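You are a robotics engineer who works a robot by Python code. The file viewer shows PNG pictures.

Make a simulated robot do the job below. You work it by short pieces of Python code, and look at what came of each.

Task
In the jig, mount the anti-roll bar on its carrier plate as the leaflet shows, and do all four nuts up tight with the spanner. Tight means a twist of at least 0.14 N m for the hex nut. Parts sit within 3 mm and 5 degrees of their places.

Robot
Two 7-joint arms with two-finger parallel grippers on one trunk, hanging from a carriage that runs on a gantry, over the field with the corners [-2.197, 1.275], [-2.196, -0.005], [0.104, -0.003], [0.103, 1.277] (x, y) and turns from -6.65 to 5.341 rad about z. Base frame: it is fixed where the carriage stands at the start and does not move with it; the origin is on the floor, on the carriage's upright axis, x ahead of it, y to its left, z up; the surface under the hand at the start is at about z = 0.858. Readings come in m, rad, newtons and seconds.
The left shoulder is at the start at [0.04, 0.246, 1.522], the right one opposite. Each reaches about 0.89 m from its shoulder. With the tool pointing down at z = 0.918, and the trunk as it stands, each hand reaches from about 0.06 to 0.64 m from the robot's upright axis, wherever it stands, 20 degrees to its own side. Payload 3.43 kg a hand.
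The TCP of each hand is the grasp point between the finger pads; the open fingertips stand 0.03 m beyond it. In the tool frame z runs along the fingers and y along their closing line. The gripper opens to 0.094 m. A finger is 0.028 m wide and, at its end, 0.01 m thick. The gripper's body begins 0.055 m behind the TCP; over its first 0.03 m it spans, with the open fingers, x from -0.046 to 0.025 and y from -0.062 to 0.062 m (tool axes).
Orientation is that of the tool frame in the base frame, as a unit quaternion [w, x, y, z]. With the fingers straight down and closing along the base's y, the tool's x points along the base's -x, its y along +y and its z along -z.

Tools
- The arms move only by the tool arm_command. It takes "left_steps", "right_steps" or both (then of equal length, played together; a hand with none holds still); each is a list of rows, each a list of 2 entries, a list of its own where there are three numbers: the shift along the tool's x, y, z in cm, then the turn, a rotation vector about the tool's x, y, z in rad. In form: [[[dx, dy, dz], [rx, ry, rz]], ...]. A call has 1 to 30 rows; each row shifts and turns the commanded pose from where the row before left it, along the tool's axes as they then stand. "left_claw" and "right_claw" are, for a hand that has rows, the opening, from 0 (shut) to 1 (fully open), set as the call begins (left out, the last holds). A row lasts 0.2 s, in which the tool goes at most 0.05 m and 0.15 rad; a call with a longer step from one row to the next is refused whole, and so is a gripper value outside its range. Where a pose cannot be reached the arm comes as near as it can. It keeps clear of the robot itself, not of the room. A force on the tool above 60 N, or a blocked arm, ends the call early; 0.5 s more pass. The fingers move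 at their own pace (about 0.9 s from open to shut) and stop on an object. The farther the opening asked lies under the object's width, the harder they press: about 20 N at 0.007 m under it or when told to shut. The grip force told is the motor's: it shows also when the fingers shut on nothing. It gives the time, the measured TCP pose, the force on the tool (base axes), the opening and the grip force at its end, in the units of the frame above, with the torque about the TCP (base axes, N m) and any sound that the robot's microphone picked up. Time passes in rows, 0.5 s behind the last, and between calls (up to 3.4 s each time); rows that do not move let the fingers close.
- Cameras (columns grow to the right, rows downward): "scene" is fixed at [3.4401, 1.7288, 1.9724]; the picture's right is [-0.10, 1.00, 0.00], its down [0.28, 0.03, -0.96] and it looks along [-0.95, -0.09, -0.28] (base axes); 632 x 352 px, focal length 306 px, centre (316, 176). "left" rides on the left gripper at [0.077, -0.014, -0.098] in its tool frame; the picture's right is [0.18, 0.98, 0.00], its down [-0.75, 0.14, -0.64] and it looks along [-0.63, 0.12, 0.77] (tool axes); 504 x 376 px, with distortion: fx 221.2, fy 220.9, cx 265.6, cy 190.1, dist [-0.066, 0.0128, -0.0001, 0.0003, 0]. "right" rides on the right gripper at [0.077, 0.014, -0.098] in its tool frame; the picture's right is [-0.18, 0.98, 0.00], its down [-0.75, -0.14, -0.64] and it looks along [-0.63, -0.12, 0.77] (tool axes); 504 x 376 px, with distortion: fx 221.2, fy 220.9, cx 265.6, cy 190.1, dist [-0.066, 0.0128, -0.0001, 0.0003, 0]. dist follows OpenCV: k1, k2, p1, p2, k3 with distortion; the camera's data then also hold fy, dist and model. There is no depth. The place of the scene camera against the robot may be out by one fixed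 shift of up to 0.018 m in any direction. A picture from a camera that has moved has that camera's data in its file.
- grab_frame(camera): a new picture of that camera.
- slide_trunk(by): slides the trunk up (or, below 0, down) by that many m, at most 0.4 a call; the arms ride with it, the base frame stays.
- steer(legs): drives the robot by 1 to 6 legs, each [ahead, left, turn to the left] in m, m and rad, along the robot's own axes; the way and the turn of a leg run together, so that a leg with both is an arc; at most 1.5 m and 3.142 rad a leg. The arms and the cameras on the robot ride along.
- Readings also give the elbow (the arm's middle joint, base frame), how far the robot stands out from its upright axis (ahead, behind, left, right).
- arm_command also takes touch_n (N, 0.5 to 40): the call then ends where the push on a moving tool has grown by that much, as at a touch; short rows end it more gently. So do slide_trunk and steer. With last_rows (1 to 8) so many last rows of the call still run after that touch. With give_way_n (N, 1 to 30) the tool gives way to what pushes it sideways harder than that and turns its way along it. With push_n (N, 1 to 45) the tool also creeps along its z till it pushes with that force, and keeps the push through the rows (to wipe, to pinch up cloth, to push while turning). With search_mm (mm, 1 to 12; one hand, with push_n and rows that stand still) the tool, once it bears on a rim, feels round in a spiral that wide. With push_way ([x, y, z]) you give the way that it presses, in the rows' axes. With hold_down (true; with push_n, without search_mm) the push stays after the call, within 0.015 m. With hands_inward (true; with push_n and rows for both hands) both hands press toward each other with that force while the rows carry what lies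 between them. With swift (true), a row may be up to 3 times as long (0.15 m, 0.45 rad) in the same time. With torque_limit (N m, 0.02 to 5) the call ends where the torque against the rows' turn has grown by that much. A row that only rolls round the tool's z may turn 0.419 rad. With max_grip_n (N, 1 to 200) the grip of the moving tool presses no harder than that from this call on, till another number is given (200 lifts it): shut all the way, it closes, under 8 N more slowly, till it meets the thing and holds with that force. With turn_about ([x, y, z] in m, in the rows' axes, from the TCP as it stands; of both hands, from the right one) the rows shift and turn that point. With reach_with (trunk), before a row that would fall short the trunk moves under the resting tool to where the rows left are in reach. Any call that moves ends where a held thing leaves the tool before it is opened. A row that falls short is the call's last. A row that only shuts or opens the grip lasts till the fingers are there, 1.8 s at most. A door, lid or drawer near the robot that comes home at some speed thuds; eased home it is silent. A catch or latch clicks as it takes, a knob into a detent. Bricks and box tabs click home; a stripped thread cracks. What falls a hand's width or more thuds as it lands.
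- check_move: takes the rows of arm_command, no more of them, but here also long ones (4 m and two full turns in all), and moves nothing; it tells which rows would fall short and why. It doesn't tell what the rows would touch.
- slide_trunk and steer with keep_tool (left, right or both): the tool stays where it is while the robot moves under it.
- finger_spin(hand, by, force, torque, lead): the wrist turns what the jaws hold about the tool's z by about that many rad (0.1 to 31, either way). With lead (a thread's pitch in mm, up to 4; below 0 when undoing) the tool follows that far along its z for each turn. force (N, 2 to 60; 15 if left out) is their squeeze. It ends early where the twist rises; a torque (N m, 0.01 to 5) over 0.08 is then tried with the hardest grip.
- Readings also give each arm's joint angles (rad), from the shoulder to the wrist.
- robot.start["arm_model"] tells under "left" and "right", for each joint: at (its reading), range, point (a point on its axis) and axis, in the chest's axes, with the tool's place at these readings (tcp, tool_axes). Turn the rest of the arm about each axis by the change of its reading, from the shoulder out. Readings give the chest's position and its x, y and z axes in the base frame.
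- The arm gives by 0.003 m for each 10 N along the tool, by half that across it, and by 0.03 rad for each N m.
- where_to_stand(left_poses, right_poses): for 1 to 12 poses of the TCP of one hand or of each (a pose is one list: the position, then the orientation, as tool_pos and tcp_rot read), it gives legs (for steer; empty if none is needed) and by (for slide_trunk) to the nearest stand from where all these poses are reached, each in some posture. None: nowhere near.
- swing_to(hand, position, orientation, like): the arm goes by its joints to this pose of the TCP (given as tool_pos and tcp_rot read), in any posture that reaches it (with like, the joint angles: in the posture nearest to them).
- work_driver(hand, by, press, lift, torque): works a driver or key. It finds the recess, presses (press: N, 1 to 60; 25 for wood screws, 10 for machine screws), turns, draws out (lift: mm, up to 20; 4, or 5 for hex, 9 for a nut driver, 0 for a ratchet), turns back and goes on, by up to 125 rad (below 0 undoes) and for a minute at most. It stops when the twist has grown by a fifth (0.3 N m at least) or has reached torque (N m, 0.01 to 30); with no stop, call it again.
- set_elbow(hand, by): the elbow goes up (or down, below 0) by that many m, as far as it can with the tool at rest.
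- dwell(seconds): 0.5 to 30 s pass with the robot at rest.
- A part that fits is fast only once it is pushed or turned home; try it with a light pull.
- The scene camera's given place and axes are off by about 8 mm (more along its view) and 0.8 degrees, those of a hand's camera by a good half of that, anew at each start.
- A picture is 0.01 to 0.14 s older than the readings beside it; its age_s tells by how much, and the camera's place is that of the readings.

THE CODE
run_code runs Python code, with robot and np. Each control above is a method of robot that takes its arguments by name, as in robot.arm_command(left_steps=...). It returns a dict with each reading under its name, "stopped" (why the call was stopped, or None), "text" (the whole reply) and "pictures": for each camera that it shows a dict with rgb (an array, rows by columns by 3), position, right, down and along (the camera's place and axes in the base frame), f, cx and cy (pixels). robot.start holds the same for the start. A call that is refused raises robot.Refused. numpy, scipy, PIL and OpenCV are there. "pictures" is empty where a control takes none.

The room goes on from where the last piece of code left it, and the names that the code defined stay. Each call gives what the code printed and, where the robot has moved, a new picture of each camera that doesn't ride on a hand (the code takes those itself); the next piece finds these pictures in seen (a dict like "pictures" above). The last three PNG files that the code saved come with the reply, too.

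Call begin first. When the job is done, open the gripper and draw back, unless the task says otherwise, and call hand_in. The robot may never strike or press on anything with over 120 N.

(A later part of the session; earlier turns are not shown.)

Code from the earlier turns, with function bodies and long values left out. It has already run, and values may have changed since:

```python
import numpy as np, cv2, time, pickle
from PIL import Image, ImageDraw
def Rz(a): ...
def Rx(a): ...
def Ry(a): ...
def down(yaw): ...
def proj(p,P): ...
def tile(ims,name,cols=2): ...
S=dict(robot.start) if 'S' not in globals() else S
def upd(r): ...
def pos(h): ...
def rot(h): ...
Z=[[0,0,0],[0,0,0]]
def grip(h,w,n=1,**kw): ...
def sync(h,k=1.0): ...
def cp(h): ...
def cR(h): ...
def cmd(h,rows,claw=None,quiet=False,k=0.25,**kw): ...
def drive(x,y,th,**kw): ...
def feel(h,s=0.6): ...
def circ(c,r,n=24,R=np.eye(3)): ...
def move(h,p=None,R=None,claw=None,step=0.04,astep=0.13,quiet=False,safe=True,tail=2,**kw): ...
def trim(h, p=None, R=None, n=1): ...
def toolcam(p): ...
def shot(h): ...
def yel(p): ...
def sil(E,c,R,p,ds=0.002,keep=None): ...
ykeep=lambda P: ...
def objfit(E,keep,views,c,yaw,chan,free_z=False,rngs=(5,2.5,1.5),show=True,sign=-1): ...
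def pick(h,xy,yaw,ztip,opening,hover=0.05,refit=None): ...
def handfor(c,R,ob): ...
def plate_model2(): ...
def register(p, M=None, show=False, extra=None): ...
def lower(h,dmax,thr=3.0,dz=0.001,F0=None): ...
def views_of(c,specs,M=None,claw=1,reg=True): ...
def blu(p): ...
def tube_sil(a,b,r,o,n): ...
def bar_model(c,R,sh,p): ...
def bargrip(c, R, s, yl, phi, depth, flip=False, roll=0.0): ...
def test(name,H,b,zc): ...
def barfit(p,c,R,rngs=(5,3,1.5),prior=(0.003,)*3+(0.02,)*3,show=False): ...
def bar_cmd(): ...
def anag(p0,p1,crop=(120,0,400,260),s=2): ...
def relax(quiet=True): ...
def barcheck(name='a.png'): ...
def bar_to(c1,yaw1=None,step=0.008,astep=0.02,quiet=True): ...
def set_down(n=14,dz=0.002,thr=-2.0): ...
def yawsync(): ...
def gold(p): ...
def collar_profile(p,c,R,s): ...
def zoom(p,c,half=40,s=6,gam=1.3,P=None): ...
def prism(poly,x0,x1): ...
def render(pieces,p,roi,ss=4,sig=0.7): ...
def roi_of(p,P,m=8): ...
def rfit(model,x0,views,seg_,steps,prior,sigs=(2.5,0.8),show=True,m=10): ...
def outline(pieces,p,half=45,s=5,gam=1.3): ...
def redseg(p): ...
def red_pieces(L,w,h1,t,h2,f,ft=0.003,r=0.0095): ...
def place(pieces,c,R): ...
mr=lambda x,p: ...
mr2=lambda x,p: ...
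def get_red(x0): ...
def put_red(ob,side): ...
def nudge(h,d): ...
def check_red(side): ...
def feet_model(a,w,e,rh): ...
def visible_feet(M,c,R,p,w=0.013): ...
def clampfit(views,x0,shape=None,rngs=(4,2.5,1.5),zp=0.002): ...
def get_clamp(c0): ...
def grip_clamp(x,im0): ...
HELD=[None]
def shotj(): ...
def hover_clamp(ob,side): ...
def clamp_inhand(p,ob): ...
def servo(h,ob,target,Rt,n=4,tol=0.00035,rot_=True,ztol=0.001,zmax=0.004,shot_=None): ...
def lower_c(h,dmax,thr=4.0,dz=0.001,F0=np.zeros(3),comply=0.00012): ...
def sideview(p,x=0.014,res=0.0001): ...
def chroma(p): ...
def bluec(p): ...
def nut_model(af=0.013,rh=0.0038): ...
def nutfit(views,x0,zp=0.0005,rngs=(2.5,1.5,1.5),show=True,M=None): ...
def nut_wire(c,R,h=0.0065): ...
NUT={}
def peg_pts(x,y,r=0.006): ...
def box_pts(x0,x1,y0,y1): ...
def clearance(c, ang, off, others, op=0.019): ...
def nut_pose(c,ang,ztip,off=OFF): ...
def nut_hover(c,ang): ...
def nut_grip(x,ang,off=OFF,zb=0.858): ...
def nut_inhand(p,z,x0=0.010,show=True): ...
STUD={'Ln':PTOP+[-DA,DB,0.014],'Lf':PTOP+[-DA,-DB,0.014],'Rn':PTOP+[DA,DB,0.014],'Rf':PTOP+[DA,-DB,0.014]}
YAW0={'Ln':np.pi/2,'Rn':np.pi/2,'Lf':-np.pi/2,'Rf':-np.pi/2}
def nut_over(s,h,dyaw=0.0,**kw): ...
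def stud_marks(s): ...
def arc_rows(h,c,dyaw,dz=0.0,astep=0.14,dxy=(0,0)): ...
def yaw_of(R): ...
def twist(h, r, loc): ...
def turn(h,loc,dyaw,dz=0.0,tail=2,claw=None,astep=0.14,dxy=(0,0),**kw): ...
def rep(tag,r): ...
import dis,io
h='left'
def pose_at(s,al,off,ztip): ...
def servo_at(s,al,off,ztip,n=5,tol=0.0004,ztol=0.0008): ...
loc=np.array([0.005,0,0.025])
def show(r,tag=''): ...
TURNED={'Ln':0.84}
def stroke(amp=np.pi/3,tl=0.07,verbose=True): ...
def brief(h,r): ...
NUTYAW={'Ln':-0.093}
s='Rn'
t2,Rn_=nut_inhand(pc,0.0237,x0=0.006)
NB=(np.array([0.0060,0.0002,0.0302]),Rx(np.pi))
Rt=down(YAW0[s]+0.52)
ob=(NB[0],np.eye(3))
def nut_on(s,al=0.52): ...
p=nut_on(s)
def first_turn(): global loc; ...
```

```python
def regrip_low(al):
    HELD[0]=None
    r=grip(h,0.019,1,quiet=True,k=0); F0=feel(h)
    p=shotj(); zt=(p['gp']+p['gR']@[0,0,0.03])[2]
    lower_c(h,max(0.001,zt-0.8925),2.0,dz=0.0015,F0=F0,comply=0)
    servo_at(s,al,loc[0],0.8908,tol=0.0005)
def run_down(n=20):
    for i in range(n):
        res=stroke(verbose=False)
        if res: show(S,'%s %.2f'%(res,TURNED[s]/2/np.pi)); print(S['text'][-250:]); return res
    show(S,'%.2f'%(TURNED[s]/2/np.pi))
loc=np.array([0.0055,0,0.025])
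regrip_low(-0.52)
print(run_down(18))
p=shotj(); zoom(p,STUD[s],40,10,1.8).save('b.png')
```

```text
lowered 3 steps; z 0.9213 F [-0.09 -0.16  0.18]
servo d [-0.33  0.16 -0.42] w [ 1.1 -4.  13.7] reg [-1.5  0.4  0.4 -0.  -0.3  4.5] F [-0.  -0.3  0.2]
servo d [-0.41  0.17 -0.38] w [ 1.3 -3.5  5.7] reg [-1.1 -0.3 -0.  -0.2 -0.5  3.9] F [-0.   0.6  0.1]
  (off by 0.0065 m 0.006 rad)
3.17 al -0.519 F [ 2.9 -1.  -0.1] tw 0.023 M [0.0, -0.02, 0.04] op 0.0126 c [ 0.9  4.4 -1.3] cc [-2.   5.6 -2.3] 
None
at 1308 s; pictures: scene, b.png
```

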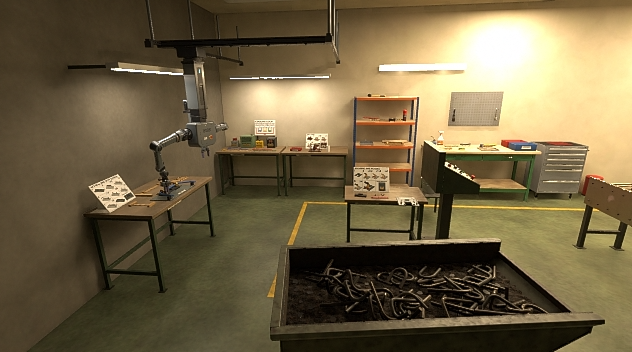

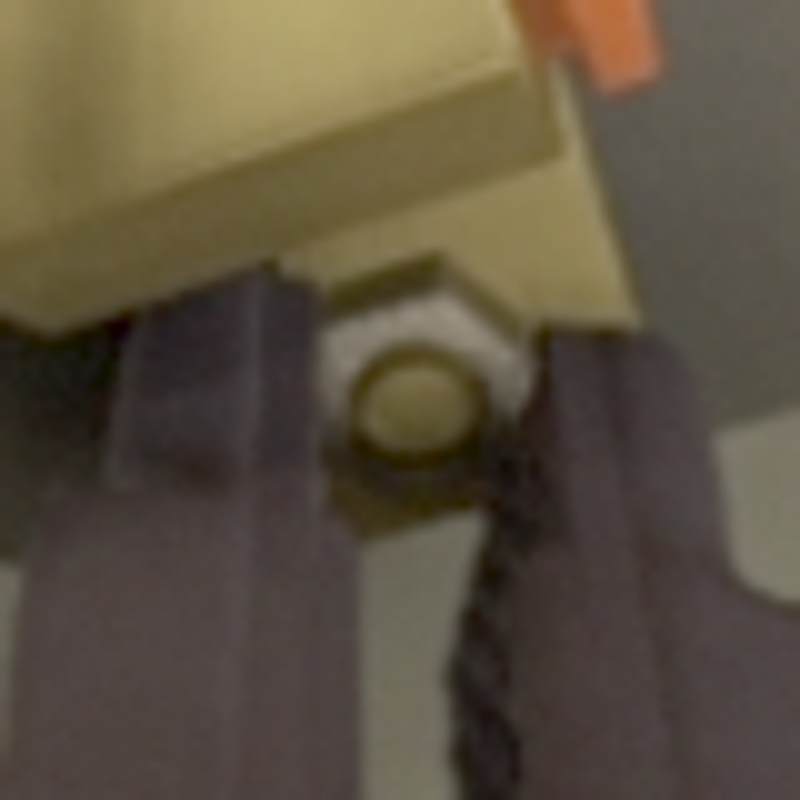

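```python
al=yaw_of(rot(h))-YAW0[s]
if abs(al+0.52)<0.05: print(run_down(22))
p=shotj(); zoom(p,STUD[s],40,10,1.8).save('b.png')
```

```text
(off by 0.0036 m 0.113 rad)
   left pos [0.4858, -0.217, 0.9203] F [-1.0, 0.8, -1.0] M [0.0, 0.05, -0.05] op 0.0123 | stopped: stopped in row 9 (left hand): the torque grew by the amount asked; the commanded pose is now the measured one
stop 5.00 al -0.409 F [-0.9 -0.2  0.1] tw -0.046 M [0.0, 0.05, -0.05] op 0.0123 c [-0.6  1.7 -3.5] cc [-0.6  1.7 -3.5] stopped in row 9 (left hand): the torque grew by the amount asked; the commanded pose is now the measured one
0.094, 0.645, 0.654]
chest position: [0.0936, 0.0509, 1.4977]
chest axes: [[-0.2329, -0.9725, 0.0], [0.9725, -0.2329, 0.0], [0.0, 0.0, 1.0]]
stopped in row 9 (left hand): the torque grew by the amount asked; the commanded pose is now the measured one
stop
at 1387 s; pictures: scene, b.png
```

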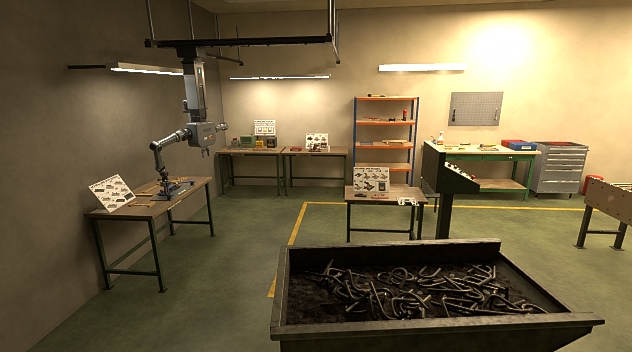

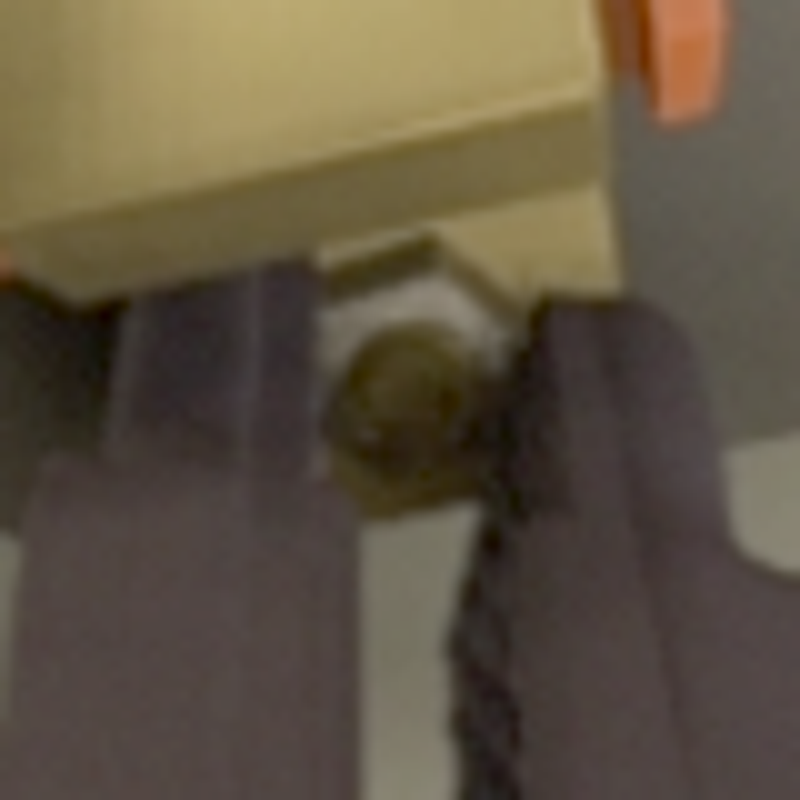

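```python
def mtw(n=3): return np.mean([twist(h,upd(robot.dwell(seconds=0.5)),loc) for i in range(n)])
def alpha(): return (yaw_of(rot(h))-YAW0[s]+np.pi)%(2*np.pi)-np.pi
def calpha(): return (yaw_of(cR(h))-YAW0[s]+np.pi)%(2*np.pi)-np.pi
import contextlib
def recentre(al,quiet=True):
    sync(h,0.5)
    buf=io.StringIO()
    with contextlib.redirect_stdout(buf): p,d=servo_at(s,al,loc[0],0.8908,tol=0.0007,ztol=0.001)
    L=buf.getvalue().splitlines(); print('   rc',L[0][6:30],'->',np.round(d*1000,1),len(L))
def creep(al_end=-0.52):
    # turn on in small steps; True if the nut is snug
    while calpha()>al_end+0.01:
        a=min(0.07,calpha()-al_end); r=turn(h,loc,-a,tail=3); TURNED[s]+=a; t=twist(h,r,loc)
        if t>0.04:
            t2=mtw(3); print('   tw %.3f %.3f al %.2f'%(t,t2,alpha()))
            if t2>0.035 and (t+t2)/2>0.05: return True
    return False
def run_down(n=20):
    for i in range(n):
        if i%3==0:
            grip(h,0.019,1,quiet=True,k=0); recentre(calpha())
        res=stroke(verbose=False)
        if res=='stop':
            show(S,'%s %.2f'%(res,TURNED[s]/2/np.pi))
            if creep(): return 'snug'
        elif res: return res
    show(S,'%.2f'%(TURNED[s]/2/np.pi))
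print(creep())
```

```text
tw 0.076 0.030 al -0.52
False
at 1390 s; pictures: scene
```

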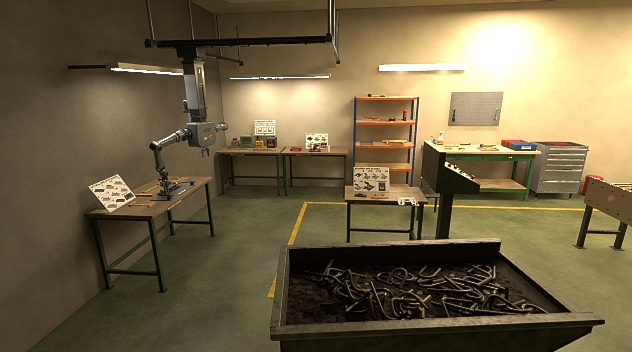

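```python
def regrip_creep():
    grip(h,0.019,1,quiet=True,k=0); recentre(calpha())
    turn(h,loc,np.pi/3,tail=2); grip(h,0,1,quiet=True,k=0); r=cmd(h,[Z,Z],quiet=True,k=0); show(r)
    return creep()
print(regrip_creep(),TURNED[s]/2/np.pi); show(S)
```

```text
rc d [ 0.57 -2.96 -0.59] w  -> [ 0.3 -0.2 -0.2] 4
 al 0.533 F [ 0.3 -0.2  0.1] tw 0.019 M [-0.04, 0.0, 0.02] op 0.0124 c [-0.1 -0.4 -2.4] cc [-2.1  0.1 -3.7] 
   tw 0.109 0.063 al 0.39
True 5.035557108909785
 al 0.391 F [2.6 0.4 0.2] tw 0.086 M [0.01, -0.02, 0.1] op 0.0124 c [-0.6  0.3 -2.2] cc [-2.1  0.1 -3.7]
at 1400 s; pictures: scene
```

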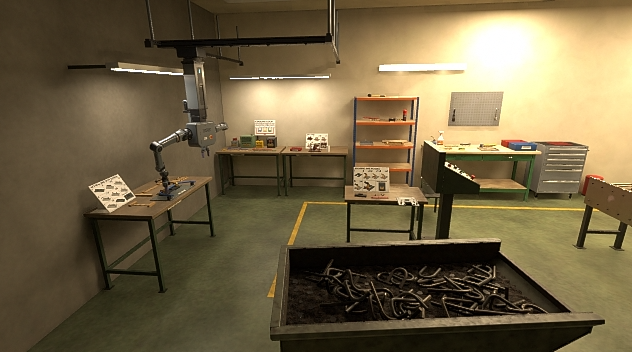

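```python
def leave():
    turn(h,loc,0.02,tail=1); al=alpha()
    grip(h,0.019,1,quiet=True,k=0)
    move(h,cp(h)+[0,0,0.02],cR(h),quiet=True,step=0.01,safe=False)
    p=shotj(); x=nutfit([p],np.r_[STUD[s][:2],0.895,al],zp=1e-4); print('nut at z=.895:',np.round((x[:2]-STUD[s][:2])*1000,2),'yaw',x[3]); NUTYAW[s]=x[3]
    tile([zoom(p,STUD[s],40,10,1.6),zoom(p,STUD[s],40,10,1.6,np.r_[nut_wire(x[:3],Rz(x[3])),circ(STUD[s],0.0031,12)[0]])],'a.png')
    move(h,np.r_[cp(h)[:2],1.0],cR(h),quiet=True)
    return p
p=leave()
```

```text
fit [ 0.4841 -0.2231  0.895   0.3878] n [41] med 0.25
nut at z=.895: [-0.22  0.62] yaw 0.38776049520319383
at 1404 s; pictures: scene, a.png
```

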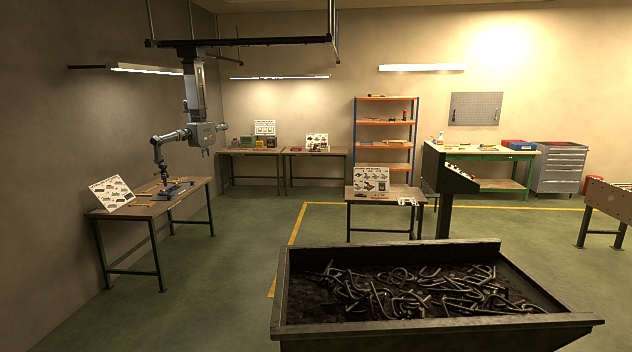

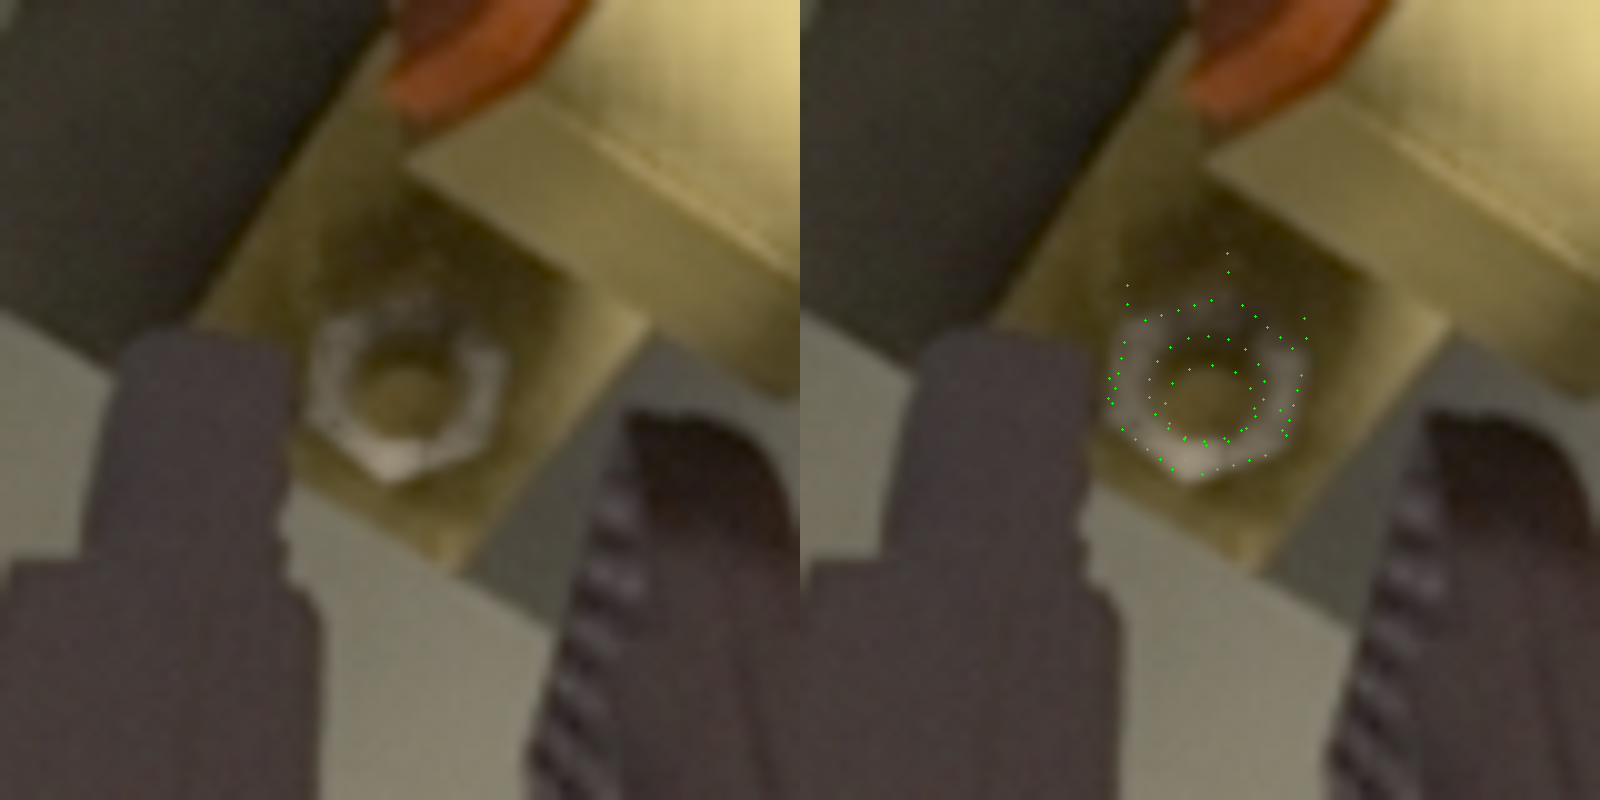

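```python
drive(-0.15,0.048,-1.81)
NV2=[]
for a_,c_ in [(270,(-0.15,-0.375)),(320,(-0.155,-0.378)),(215,(-0.135,-0.378))]:
    p_,R_=nut_pose(np.array(c_),np.radians(a_),0.93,0.0)
    if a_==270: move(h,p_+[0,0,0.04],R_,quiet=True)
    if a_==215: move(h,p_,down(np.radians(270)-np.pi),quiet=True)
    move(h,p_,R_,quiet=True); move(h,p_-[0,0,0.035],R_,quiet=True); feel(h); NV2.append(shot('left')); print(S['left_joint angles'])
    move(h,p_,R_,quiet=True)
tile([zoom(p,(-0.143,-0.383,0.864),55,6,1.5) for p in NV2],'a.png',3)
tile([zoom(p,(-0.155,-0.384,0.865),25,13,1.5) for p in NV2],'b.png',3)
```

```text
base [-0.1386, 0.0479, -1.813]
base [-0.1535, 0.0486, -1.804]
[1.002, 0.368, -1.731, 1.365, -1.089, -0.442, -0.403]
[0.901, 0.367, -1.555, 1.342, -1.166, -0.545, 0.396]
[1.108, 0.375, -1.906, 1.4, -0.995, -0.339, -1.292]
at 1423 s; pictures: scene, a.png, b.png
```

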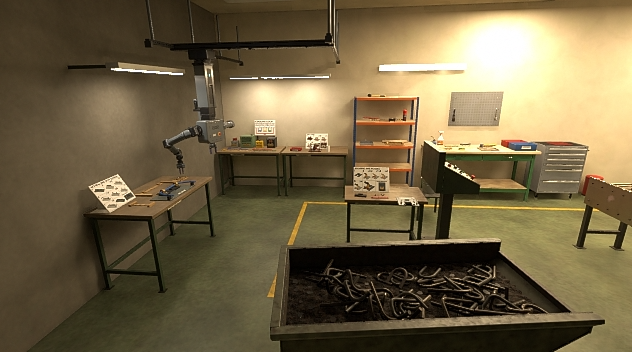

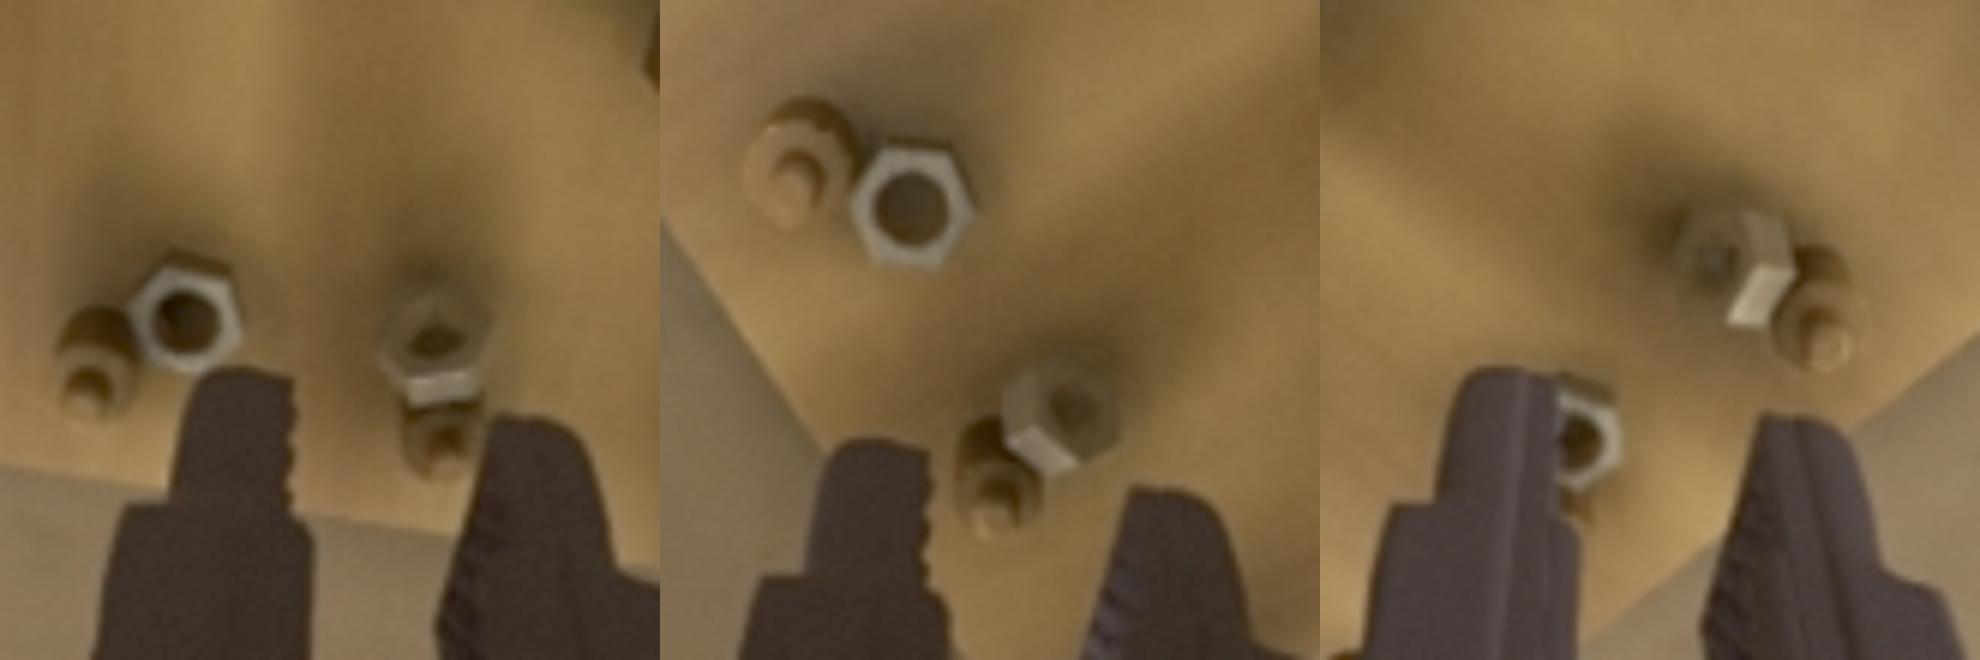

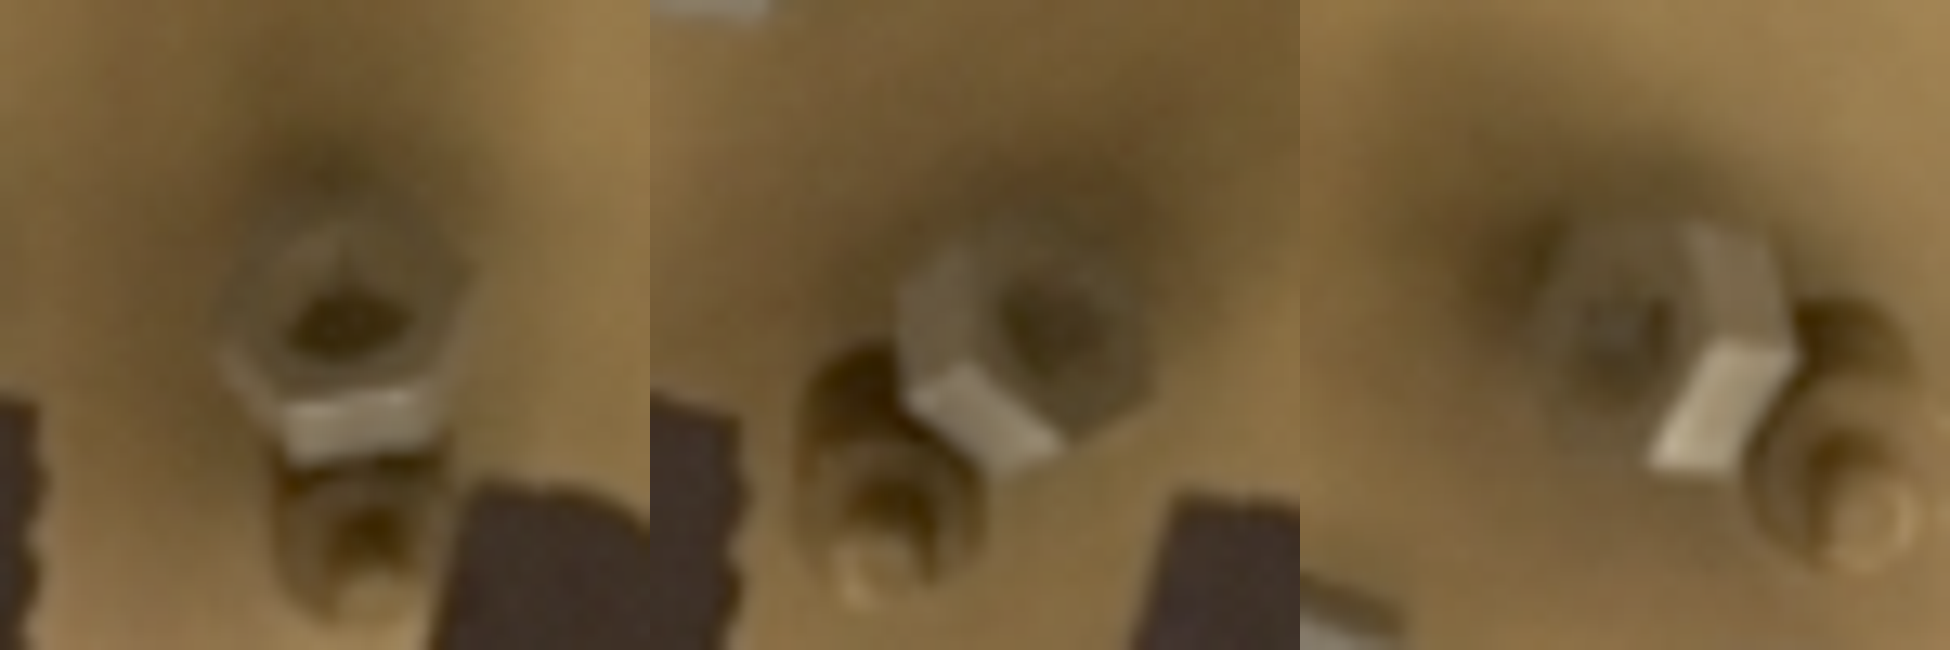

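```python
def zpix(p,c,half,sc,X,Y):
    uv=proj(p,np.array(c,float)); x0=int(max(0,uv[0]-half)); y0=int(max(0,uv[1]-half)); return np.array([X/sc-0.5+x0,Y/sc-0.5+y0])
from scipy.optimize import least_squares
def tri2(obs,x0):
    f=lambda x: np.concatenate([proj(p,x)-uv for p,uv in obs]); r=least_squares(f,np.array(x0,float),x_scale=0.001); return r.x,np.abs(r.fun).max()
c0=(-0.155,-0.384,0.865)
pts={'f+':[(282,405),(315,365),(348,465)],'f-':[(432,385),(415,448),(412,342)],'b+':[(292,465),(258,403),(430,475)],'b-':[(430,447),(353,478),(495,348)],'pin':[(372,595),(222,572),(562,520)]}
T4={}
for k,v in pts.items():
    T4[k],e=tri2([(p,zpix(p,c0,25,13,*uv)) for p,uv in zip(NV2,v)],c0); print(k,T4[k],round(e,2))
x3=nutfit(NV2[:2],NUT[3],zp=0.002); print(x3)
```

```text
f+ [-0.1521 -0.3825  0.8729] 1.46
f- [-0.1594 -0.3854  0.8734] 1.1
b+ [-0.154  -0.3776  0.8695] 1.59
b- [-0.1613 -0.3802  0.8691] 1.16
pin [-0.1592 -0.373   0.8759] 1.4
fit [-0.1247 -0.3823  0.8659  0.4288] n [39, 48] med 0.12
[-0.1247 -0.3823  0.8659  0.4288]
at 1423 s; pictures: none, as the robot has not moved
```

```python
N4c=np.array([-0.1554,-0.3849,0.8659]); a4=np.radians(290.6)
up4=np.array([np.cos(a4-np.pi)*np.sin(0.61),np.sin(a4-np.pi)*np.sin(0.61),np.cos(0.61)]); ex4=np.array([np.cos(a4+np.pi/2),np.sin(a4+np.pi/2),0]); ez4=np.cross(ex4,up4)
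if ez4[2]<0: ez4=-ez4
R4=np.c_[up4,np.cross(ez4,up4),ez4]
W4=nut_wire(N4c+ez4*0.00325,R4)
p_,R_=nut_pose(N4c,a4,0.92,-0.007); move(h,p_,down(np.radians(270)-np.pi),quiet=True); move(h,p_,R_,claw=0.021/0.094,quiet=True)
p_,R_=nut_pose(N4c,a4,0.880,-0.007); move(h,p_,R_,quiet=True,step=0.01); trim(h)
pa=shot('left'); print(pa['eR'].T@(N4c-pa['ep']))
tile([zoom(pa,N4c,40,9,1.5,W4),zoom(NV2[1],N4c,40,9,1.5,W4)],'a.png')
```

```text
trim (array([0.2, 0.4, 0.6]), array([-1.6,  2.9, -1.9]))
[-0.0065 -0.0001  0.045 ]
at 1429 s; pictures: scene, a.png
```

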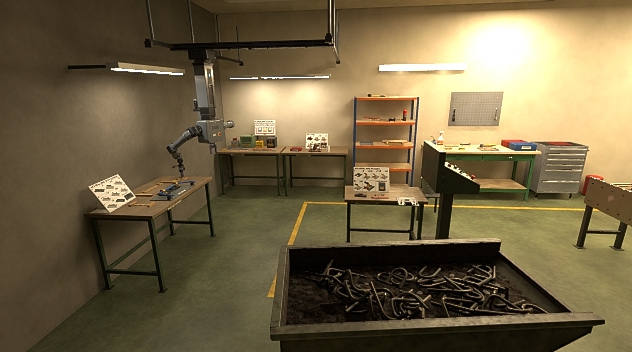

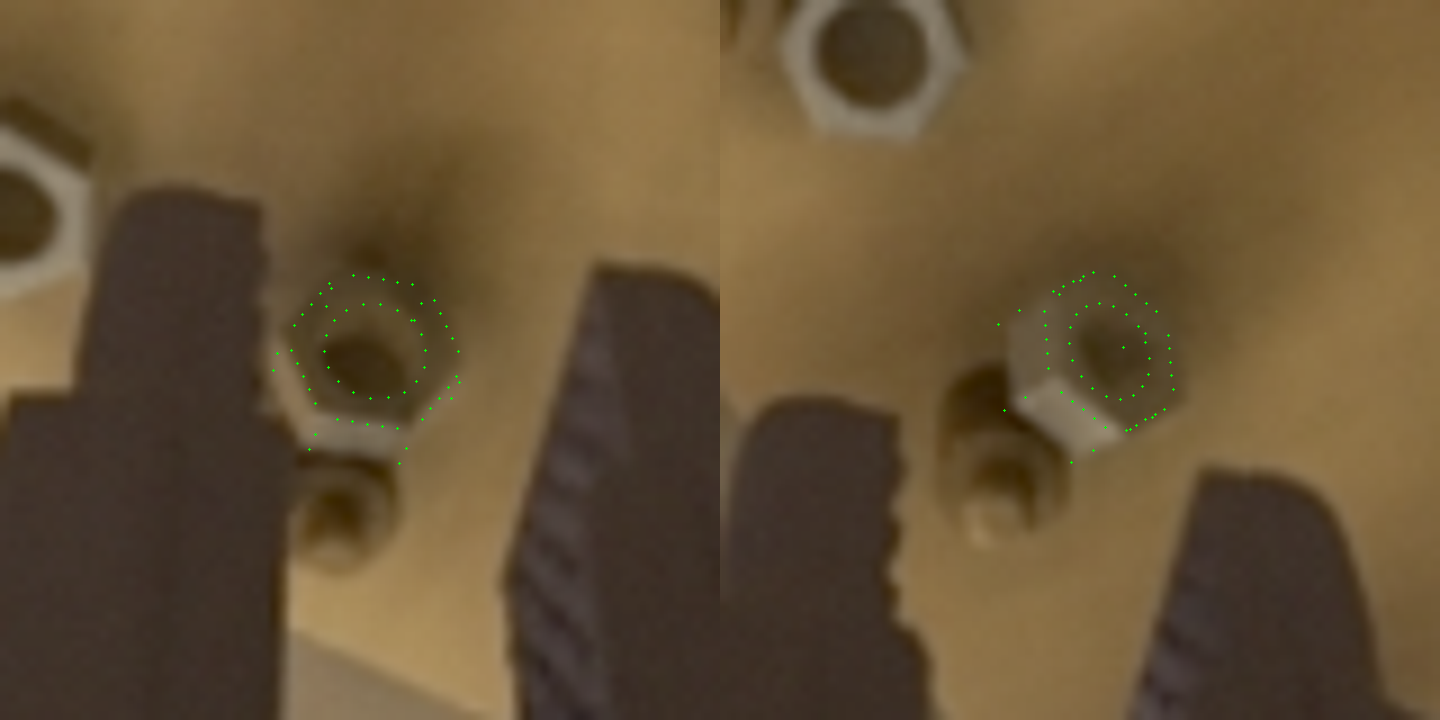

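```python
F0=feel(h); F=lower_c(h,0.018,1.5,dz=0.002,F0=F0,comply=0)
pa=shot('left'); e=pa['eR'].T@(N4c-pa['ep']); print(e,pa['ep'])
ims=[zoom(pa,N4c,40,9,1.5,W4)]
if F[2]<1.5 and abs(e[1])<0.0025:
    if pa['ep'][2]>0.8915: nudge(h,(0,0,-0.0012))
    r=grip(h,0,3,max_grip_n=8); pb=shot('left'); ims.append(zoom(pb,N4c,40,9,1.5,W4)); print(pb['ep'],S['left_grip_force'])
tile(ims,'a.png')
```

```text
lowered 9 steps; z 0.8922 F [-0.36 -0.65  0.11]
[-0.0064 -0.0008  0.0266] [-0.1538 -0.3912  0.8925]
   left pos [-0.1526, -0.3907, 0.8912] F [0.06, -0.13, 0.13] M [-0.03, -0.01, -0.01] op 0.0143 | stopped: None
[-0.1537 -0.3912  0.8915] 7.8
at 1440 s; pictures: scene, a.png
```

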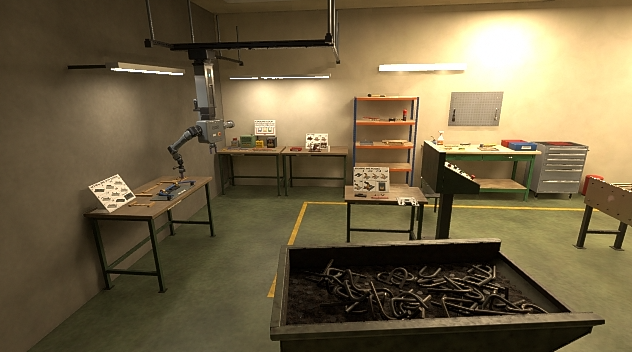

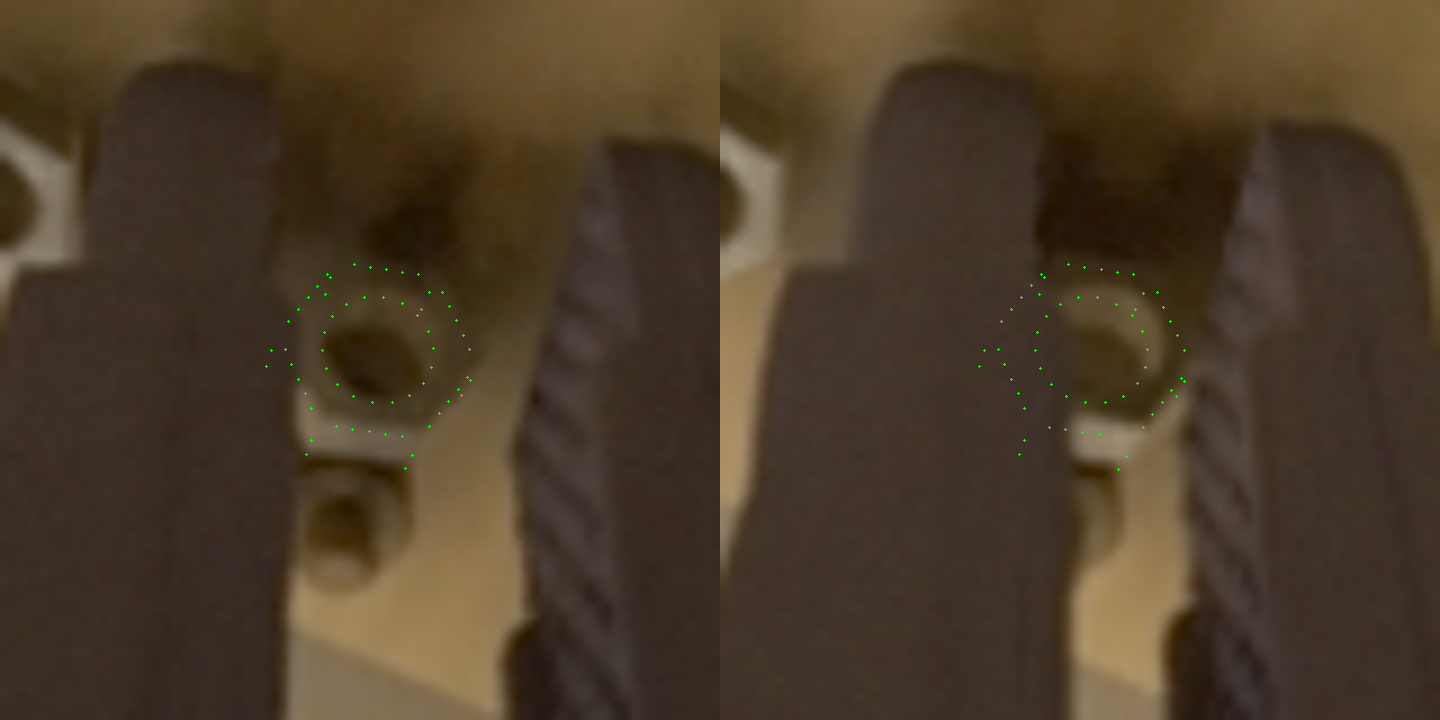

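```python
n4=np.array([-0.0065,0,0.0257])
move(h,cp(h)+0.003*cR(h)[:,0]+[0,0,0.004],cR(h),quiet=True,step=0.003,safe=False)
move(h,cp(h)+[0,0,0.04],cR(h),quiet=True,step=0.01,safe=False); print(S['left_opening'])
pa=shot('left')
Rb=down(a4-np.pi); Rt=Rb@Ry(0.45); 
if (-Rt[:,2])@(-Rb[:,0])<0: Rt=Rb@Ry(-0.45)
print('top leans to',-Rt[:,2])
spot=np.array([-0.13,-0.30,0.85])
move(h,spot+[0,0,0.05]-Rb@n4,Rb,quiet=True); move(h,spot+[0,0,0.05]-Rt@n4,Rt,quiet=True); move(h,spot+[0,0,0.014]-Rt@n4,Rt,quiet=True,step=0.01)
pb=shot('left'); print(S['left_opening'],S['left_joint angles'])
F=lower_c(h,0.012,1.2,dz=0.001,F0=feel(h),comply=0); print(pos(h)+rot(h)@n4)
pc=shot('left')
tile([zoom(toolcam(p),n4,45,7,1.5) for p in (pa,pb,pc)],'a.png',3)
```

```text
0.0143
top leans to [-0.153   0.4072  0.9004]
0.0143 [0.831, 0.262, -1.881, 1.499, -1.147, -1.114, 0.305]
lowered 7 steps; z 0.882 F [-0.96  0.42  1.76]
[-0.1293 -0.3004  0.8561]
at 1453 s; pictures: scene, a.png
```

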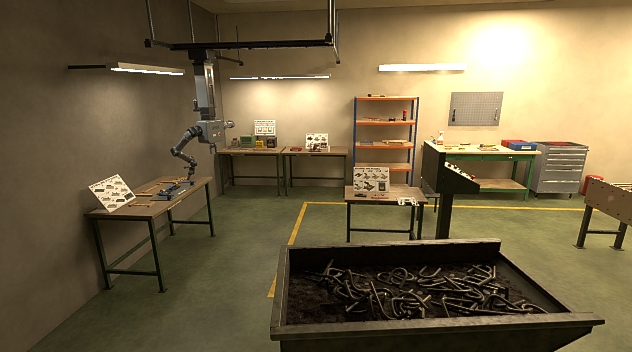

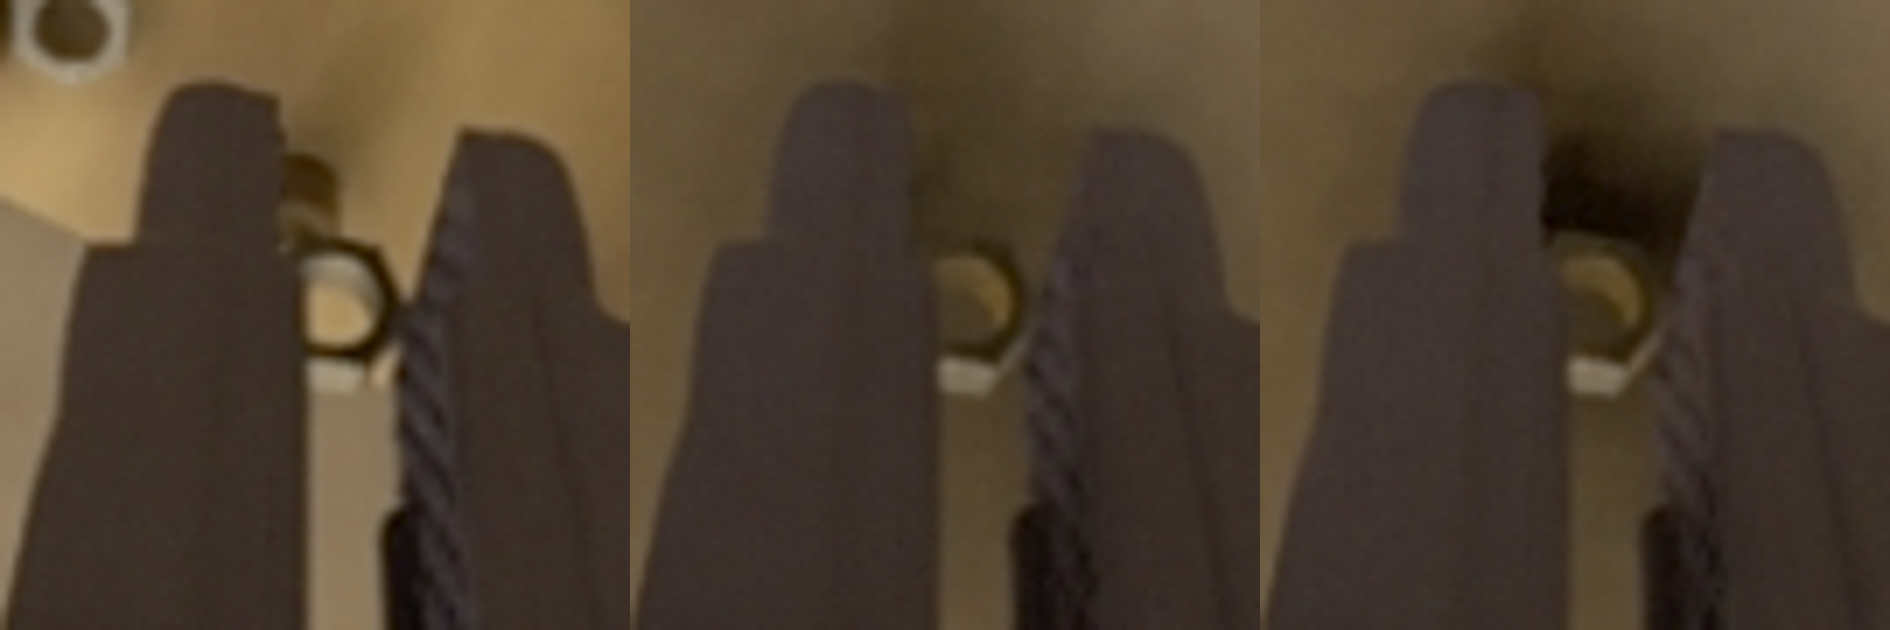

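```python
nudge(h,(0,0,0.0008)); r=grip(h,0.022,3,quiet=True)
move(h,cp(h)+[0,0,0.03],cR(h),quiet=True,step=0.01,safe=False)
p_,R_=nut_pose(spot,a4,0.885,0.005); move(h,p_,R_,quiet=True,claw=0.019/0.094); feel(h)
pa=shot('left'); x=nutfit([pa],np.r_[spot[:2],0.8563,a4],zp=1e-4,rngs=(5,3,2,1.5)); print(x)
tile([zoom(pa,x[:3],40,9,1.5),zoom(pa,x[:3],40,9,1.5,nut_wire(x[:3],Rz(x[3])))],'a.png')
```

```text
fit [-0.1311 -0.2993  0.8563  5.0629] n [48] med 0.16
[-0.1311 -0.2993  0.8563  5.0629]
at 1458 s; pictures: scene, a.png
```

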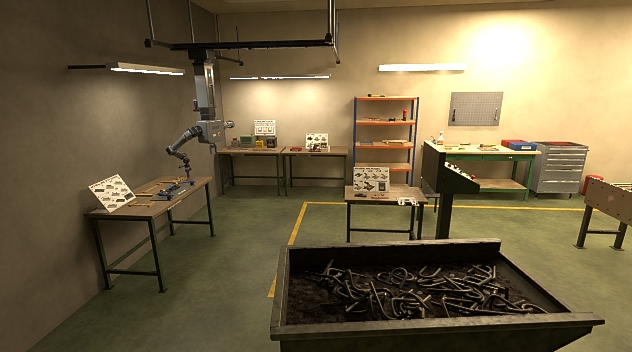

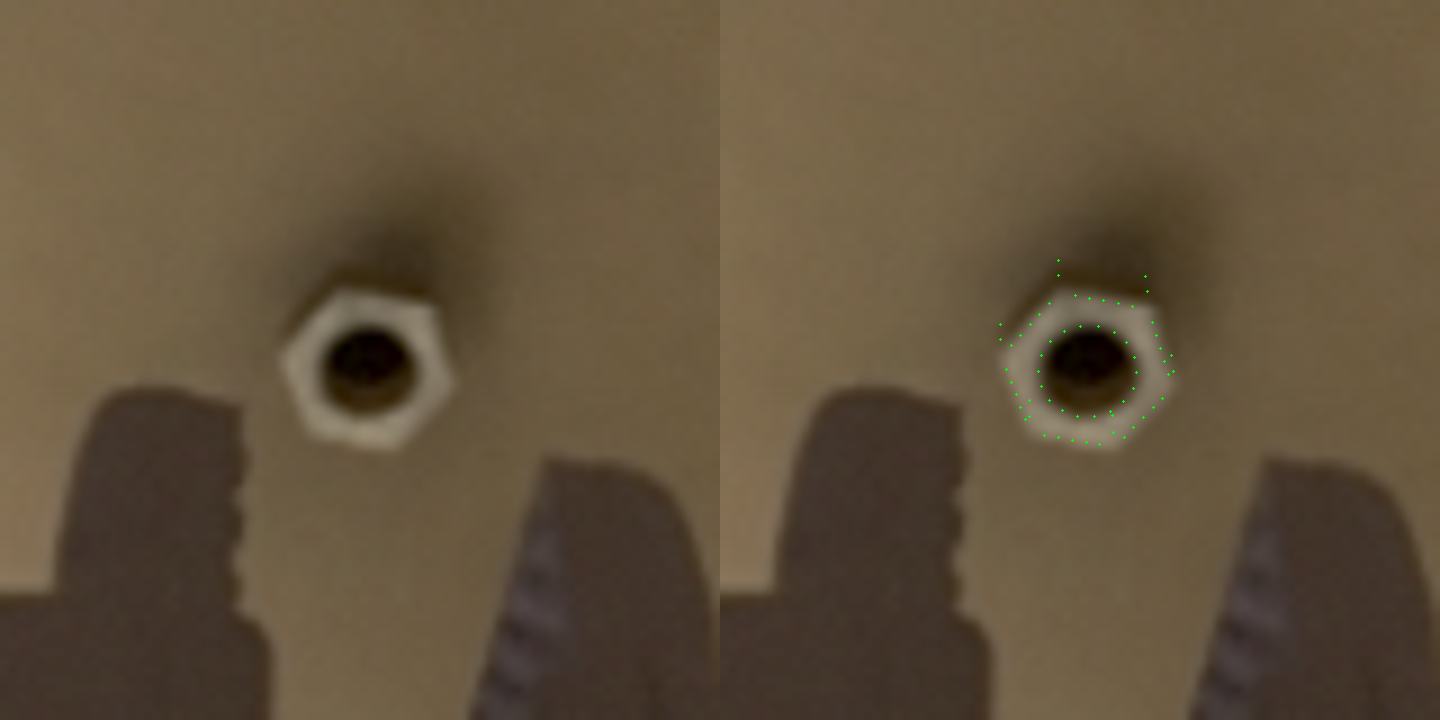

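```python
def pick_nut(x,ang,zb,off=0.0055,op=0.019):
    zt=zb+0.0063
    p,R=nut_pose(x,ang,zb+0.026,off); move(h,p,R,claw=op/0.094,quiet=True,max_grip_n=20)
    p,R=nut_pose(x,ang,zb+0.010,off); move(h,p,R,step=0.005,quiet=True,touch_n=2.5,safe=False)
    for i in range(4):
        pa=shot('left'); y=nutfit([pa],np.r_[x[:2],zt,ang-np.pi/2],zp=1e-4,show=False)
        l=pa['eR'].T@(y[:3]-pa['ep']); print('nut in tool',np.round(l*1000,2),'dyaw %.3f'%(y[3]+np.pi/2-ang))
        e=np.array([l[0]-off,l[1],0])
        if np.linalg.norm(e)<0.0008: break
        nudge(h,0.8*pa['eR']@e)
    F0=feel(h); F=lower_c(h,0.014,1.5,F0=F0,comply=0); zc=pos(h)[2]
    assert abs(zc-0.03-zb)<0.0025,zc
    nudge(h,(0,0,0.002)); grip(h,0,3,max_grip_n=20); print(feel(h))
    pb=shot('left'); y=nutfit([pb],np.r_[x[:2],zt,ang-np.pi/2],zp=1e-4); l=pb['eR'].T@(y[:3]-pb['ep']); print('nut in tool',l)
    zt_tool=0.03-0.0065+(pos(h)[2]-zc)
    move(h,cp(h)+[0,0,0.04],cR(h),step=0.01,quiet=True,safe=False)
    pc=shot('left'); t,Rn_=nut_inhand(pc,l[2],x0=l[0]); print(t,zt_tool,S['left_opening'])
    tile([zoom(pb,y[:3],30,12,1.4,nut_wire(y[:3],Rz(y[3]))),zoom(toolcam(pc),t,30,12,1.4,nut_wire(t,Rn_))],'a.png')
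    return t
t=pick_nut(x,x[3]+np.radians(30),0.850)
```

```text
nut in tool [ 8.35  0.24 35.23] dyaw -0.042
nut in tool [ 5.29  0.25 35.41] dyaw -0.016
lowered 11 steps; z 0.8795 F [ 0.69 -1.18  3.01]
   left pos [-0.1349, -0.2974, 0.8811] F [0.13, 0.05, 0.13] M [-0.01, 0.01, 0.0] op 0.0122 | stopped: None
[-0.11 -0.06 -0.14]
fit [-0.1317 -0.3008  0.8563  4.0384] n [18] med 0.10
nut in tool [0.0049 0.0001 0.0256]
fit [ 0.0046 -0.    ] n [21] med 0.22
[ 0.0046 -0.      0.0256] 0.025100000000000046 0.0122
at 1476 s; pictures: scene, a.png
```

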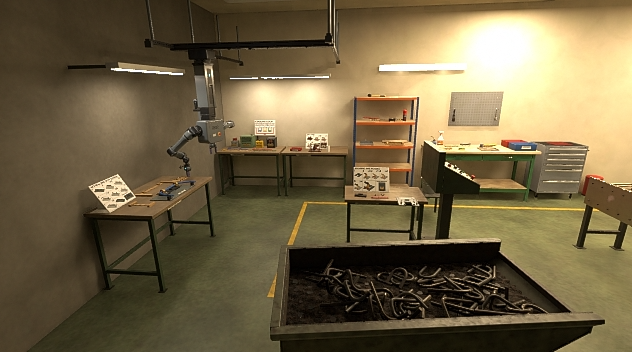

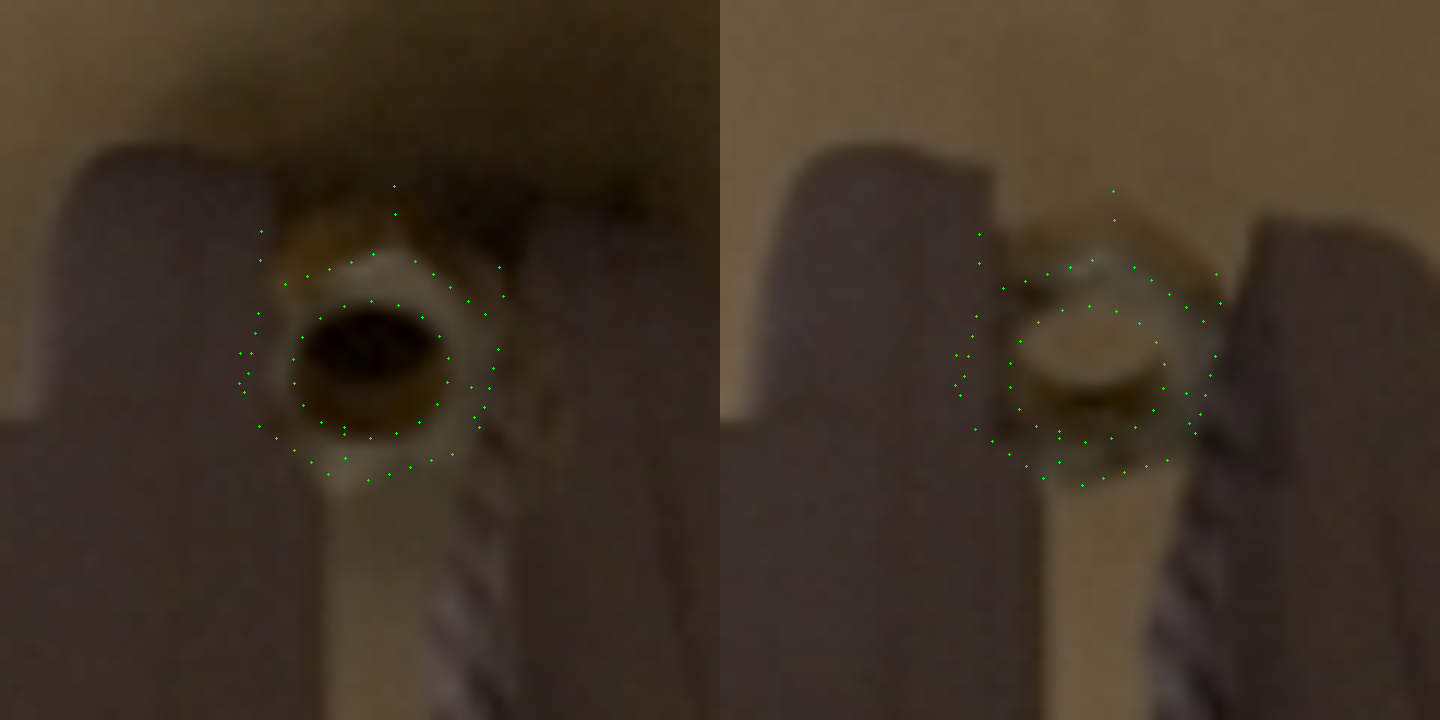

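```python
def set_nut(t):
    global NB
    NB=(np.array([t[0],t[1],t[2]+0.0065]),Rx(np.pi)); HELD[0]=[nut_wire(np.array(t),Rn_)]
set_nut([0.0049,0.0001,0.0253]); s='Lf'
move(h,np.r_[cp(h)[:2],1.0],cR(h),quiet=True)
move(h,[0.08,-0.27,1.0],down(np.radians(200)),quiet=True)
drive(-0.03,0.01,-1.81); print(pos(h))
nut_over(s,0.075,0.52); print(S['left_joint angles'])
nut_over(s,0.019,0.52); print(S['left_joint angles'],S['left_mean force'])
p,d=servo(h,(NB[0],np.eye(3)),STUD[s]+[0,0,0.015],down(YAW0[s]+0.52),n=4,tol=0.0006)
zoom(p,STUD[s],40,10,1.4,stud_marks(s)).save('a.png'); Image.fromarray(p['rgb']).resize((1008,752)).save('b.png')
```

```text
base [-0.0277, 0.0146, -1.817]
[ 0.1994 -0.3125  0.9964]
[0.368, 1.216, -1.058, 2.128, -1.159, -0.628, 3.011]
[0.307, 1.133, -1.096, 1.962, -0.998, -0.665, 2.84] [0.03, -0.51, -0.48]
servo d [ 1.61  1.   -6.2 ] w [-0.   3.5 -0.6] reg [ 0.8 -0.7 -0.5 -1.5 -0.   4.3] F [ 0.  -0.5 -0.5]
servo d [ 0.7  -0.15 -3.09] w [ 0.   3.3 -0.6] reg [ 1.  -0.9 -1.  -1.4  0.   4.5] F [0.1 0.1 0. ]
servo d [-0.29 -0.26 -1.22] w [ 0.3  3.2 -0.5] reg [ 0.7 -1.3 -0.2 -2.  -0.5  5.2] F [ 0.3 -0.2 -0.3]
servo d [-0.26 -0.38  0.94] w [ 0.4  2.4 -0.8] reg [ 0.8 -0.8 -0.8 -0.3  0.5  5.1] F [-0.1 -0.6  0. ]
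at 1489 s; pictures: scene, a.png, b.png
```

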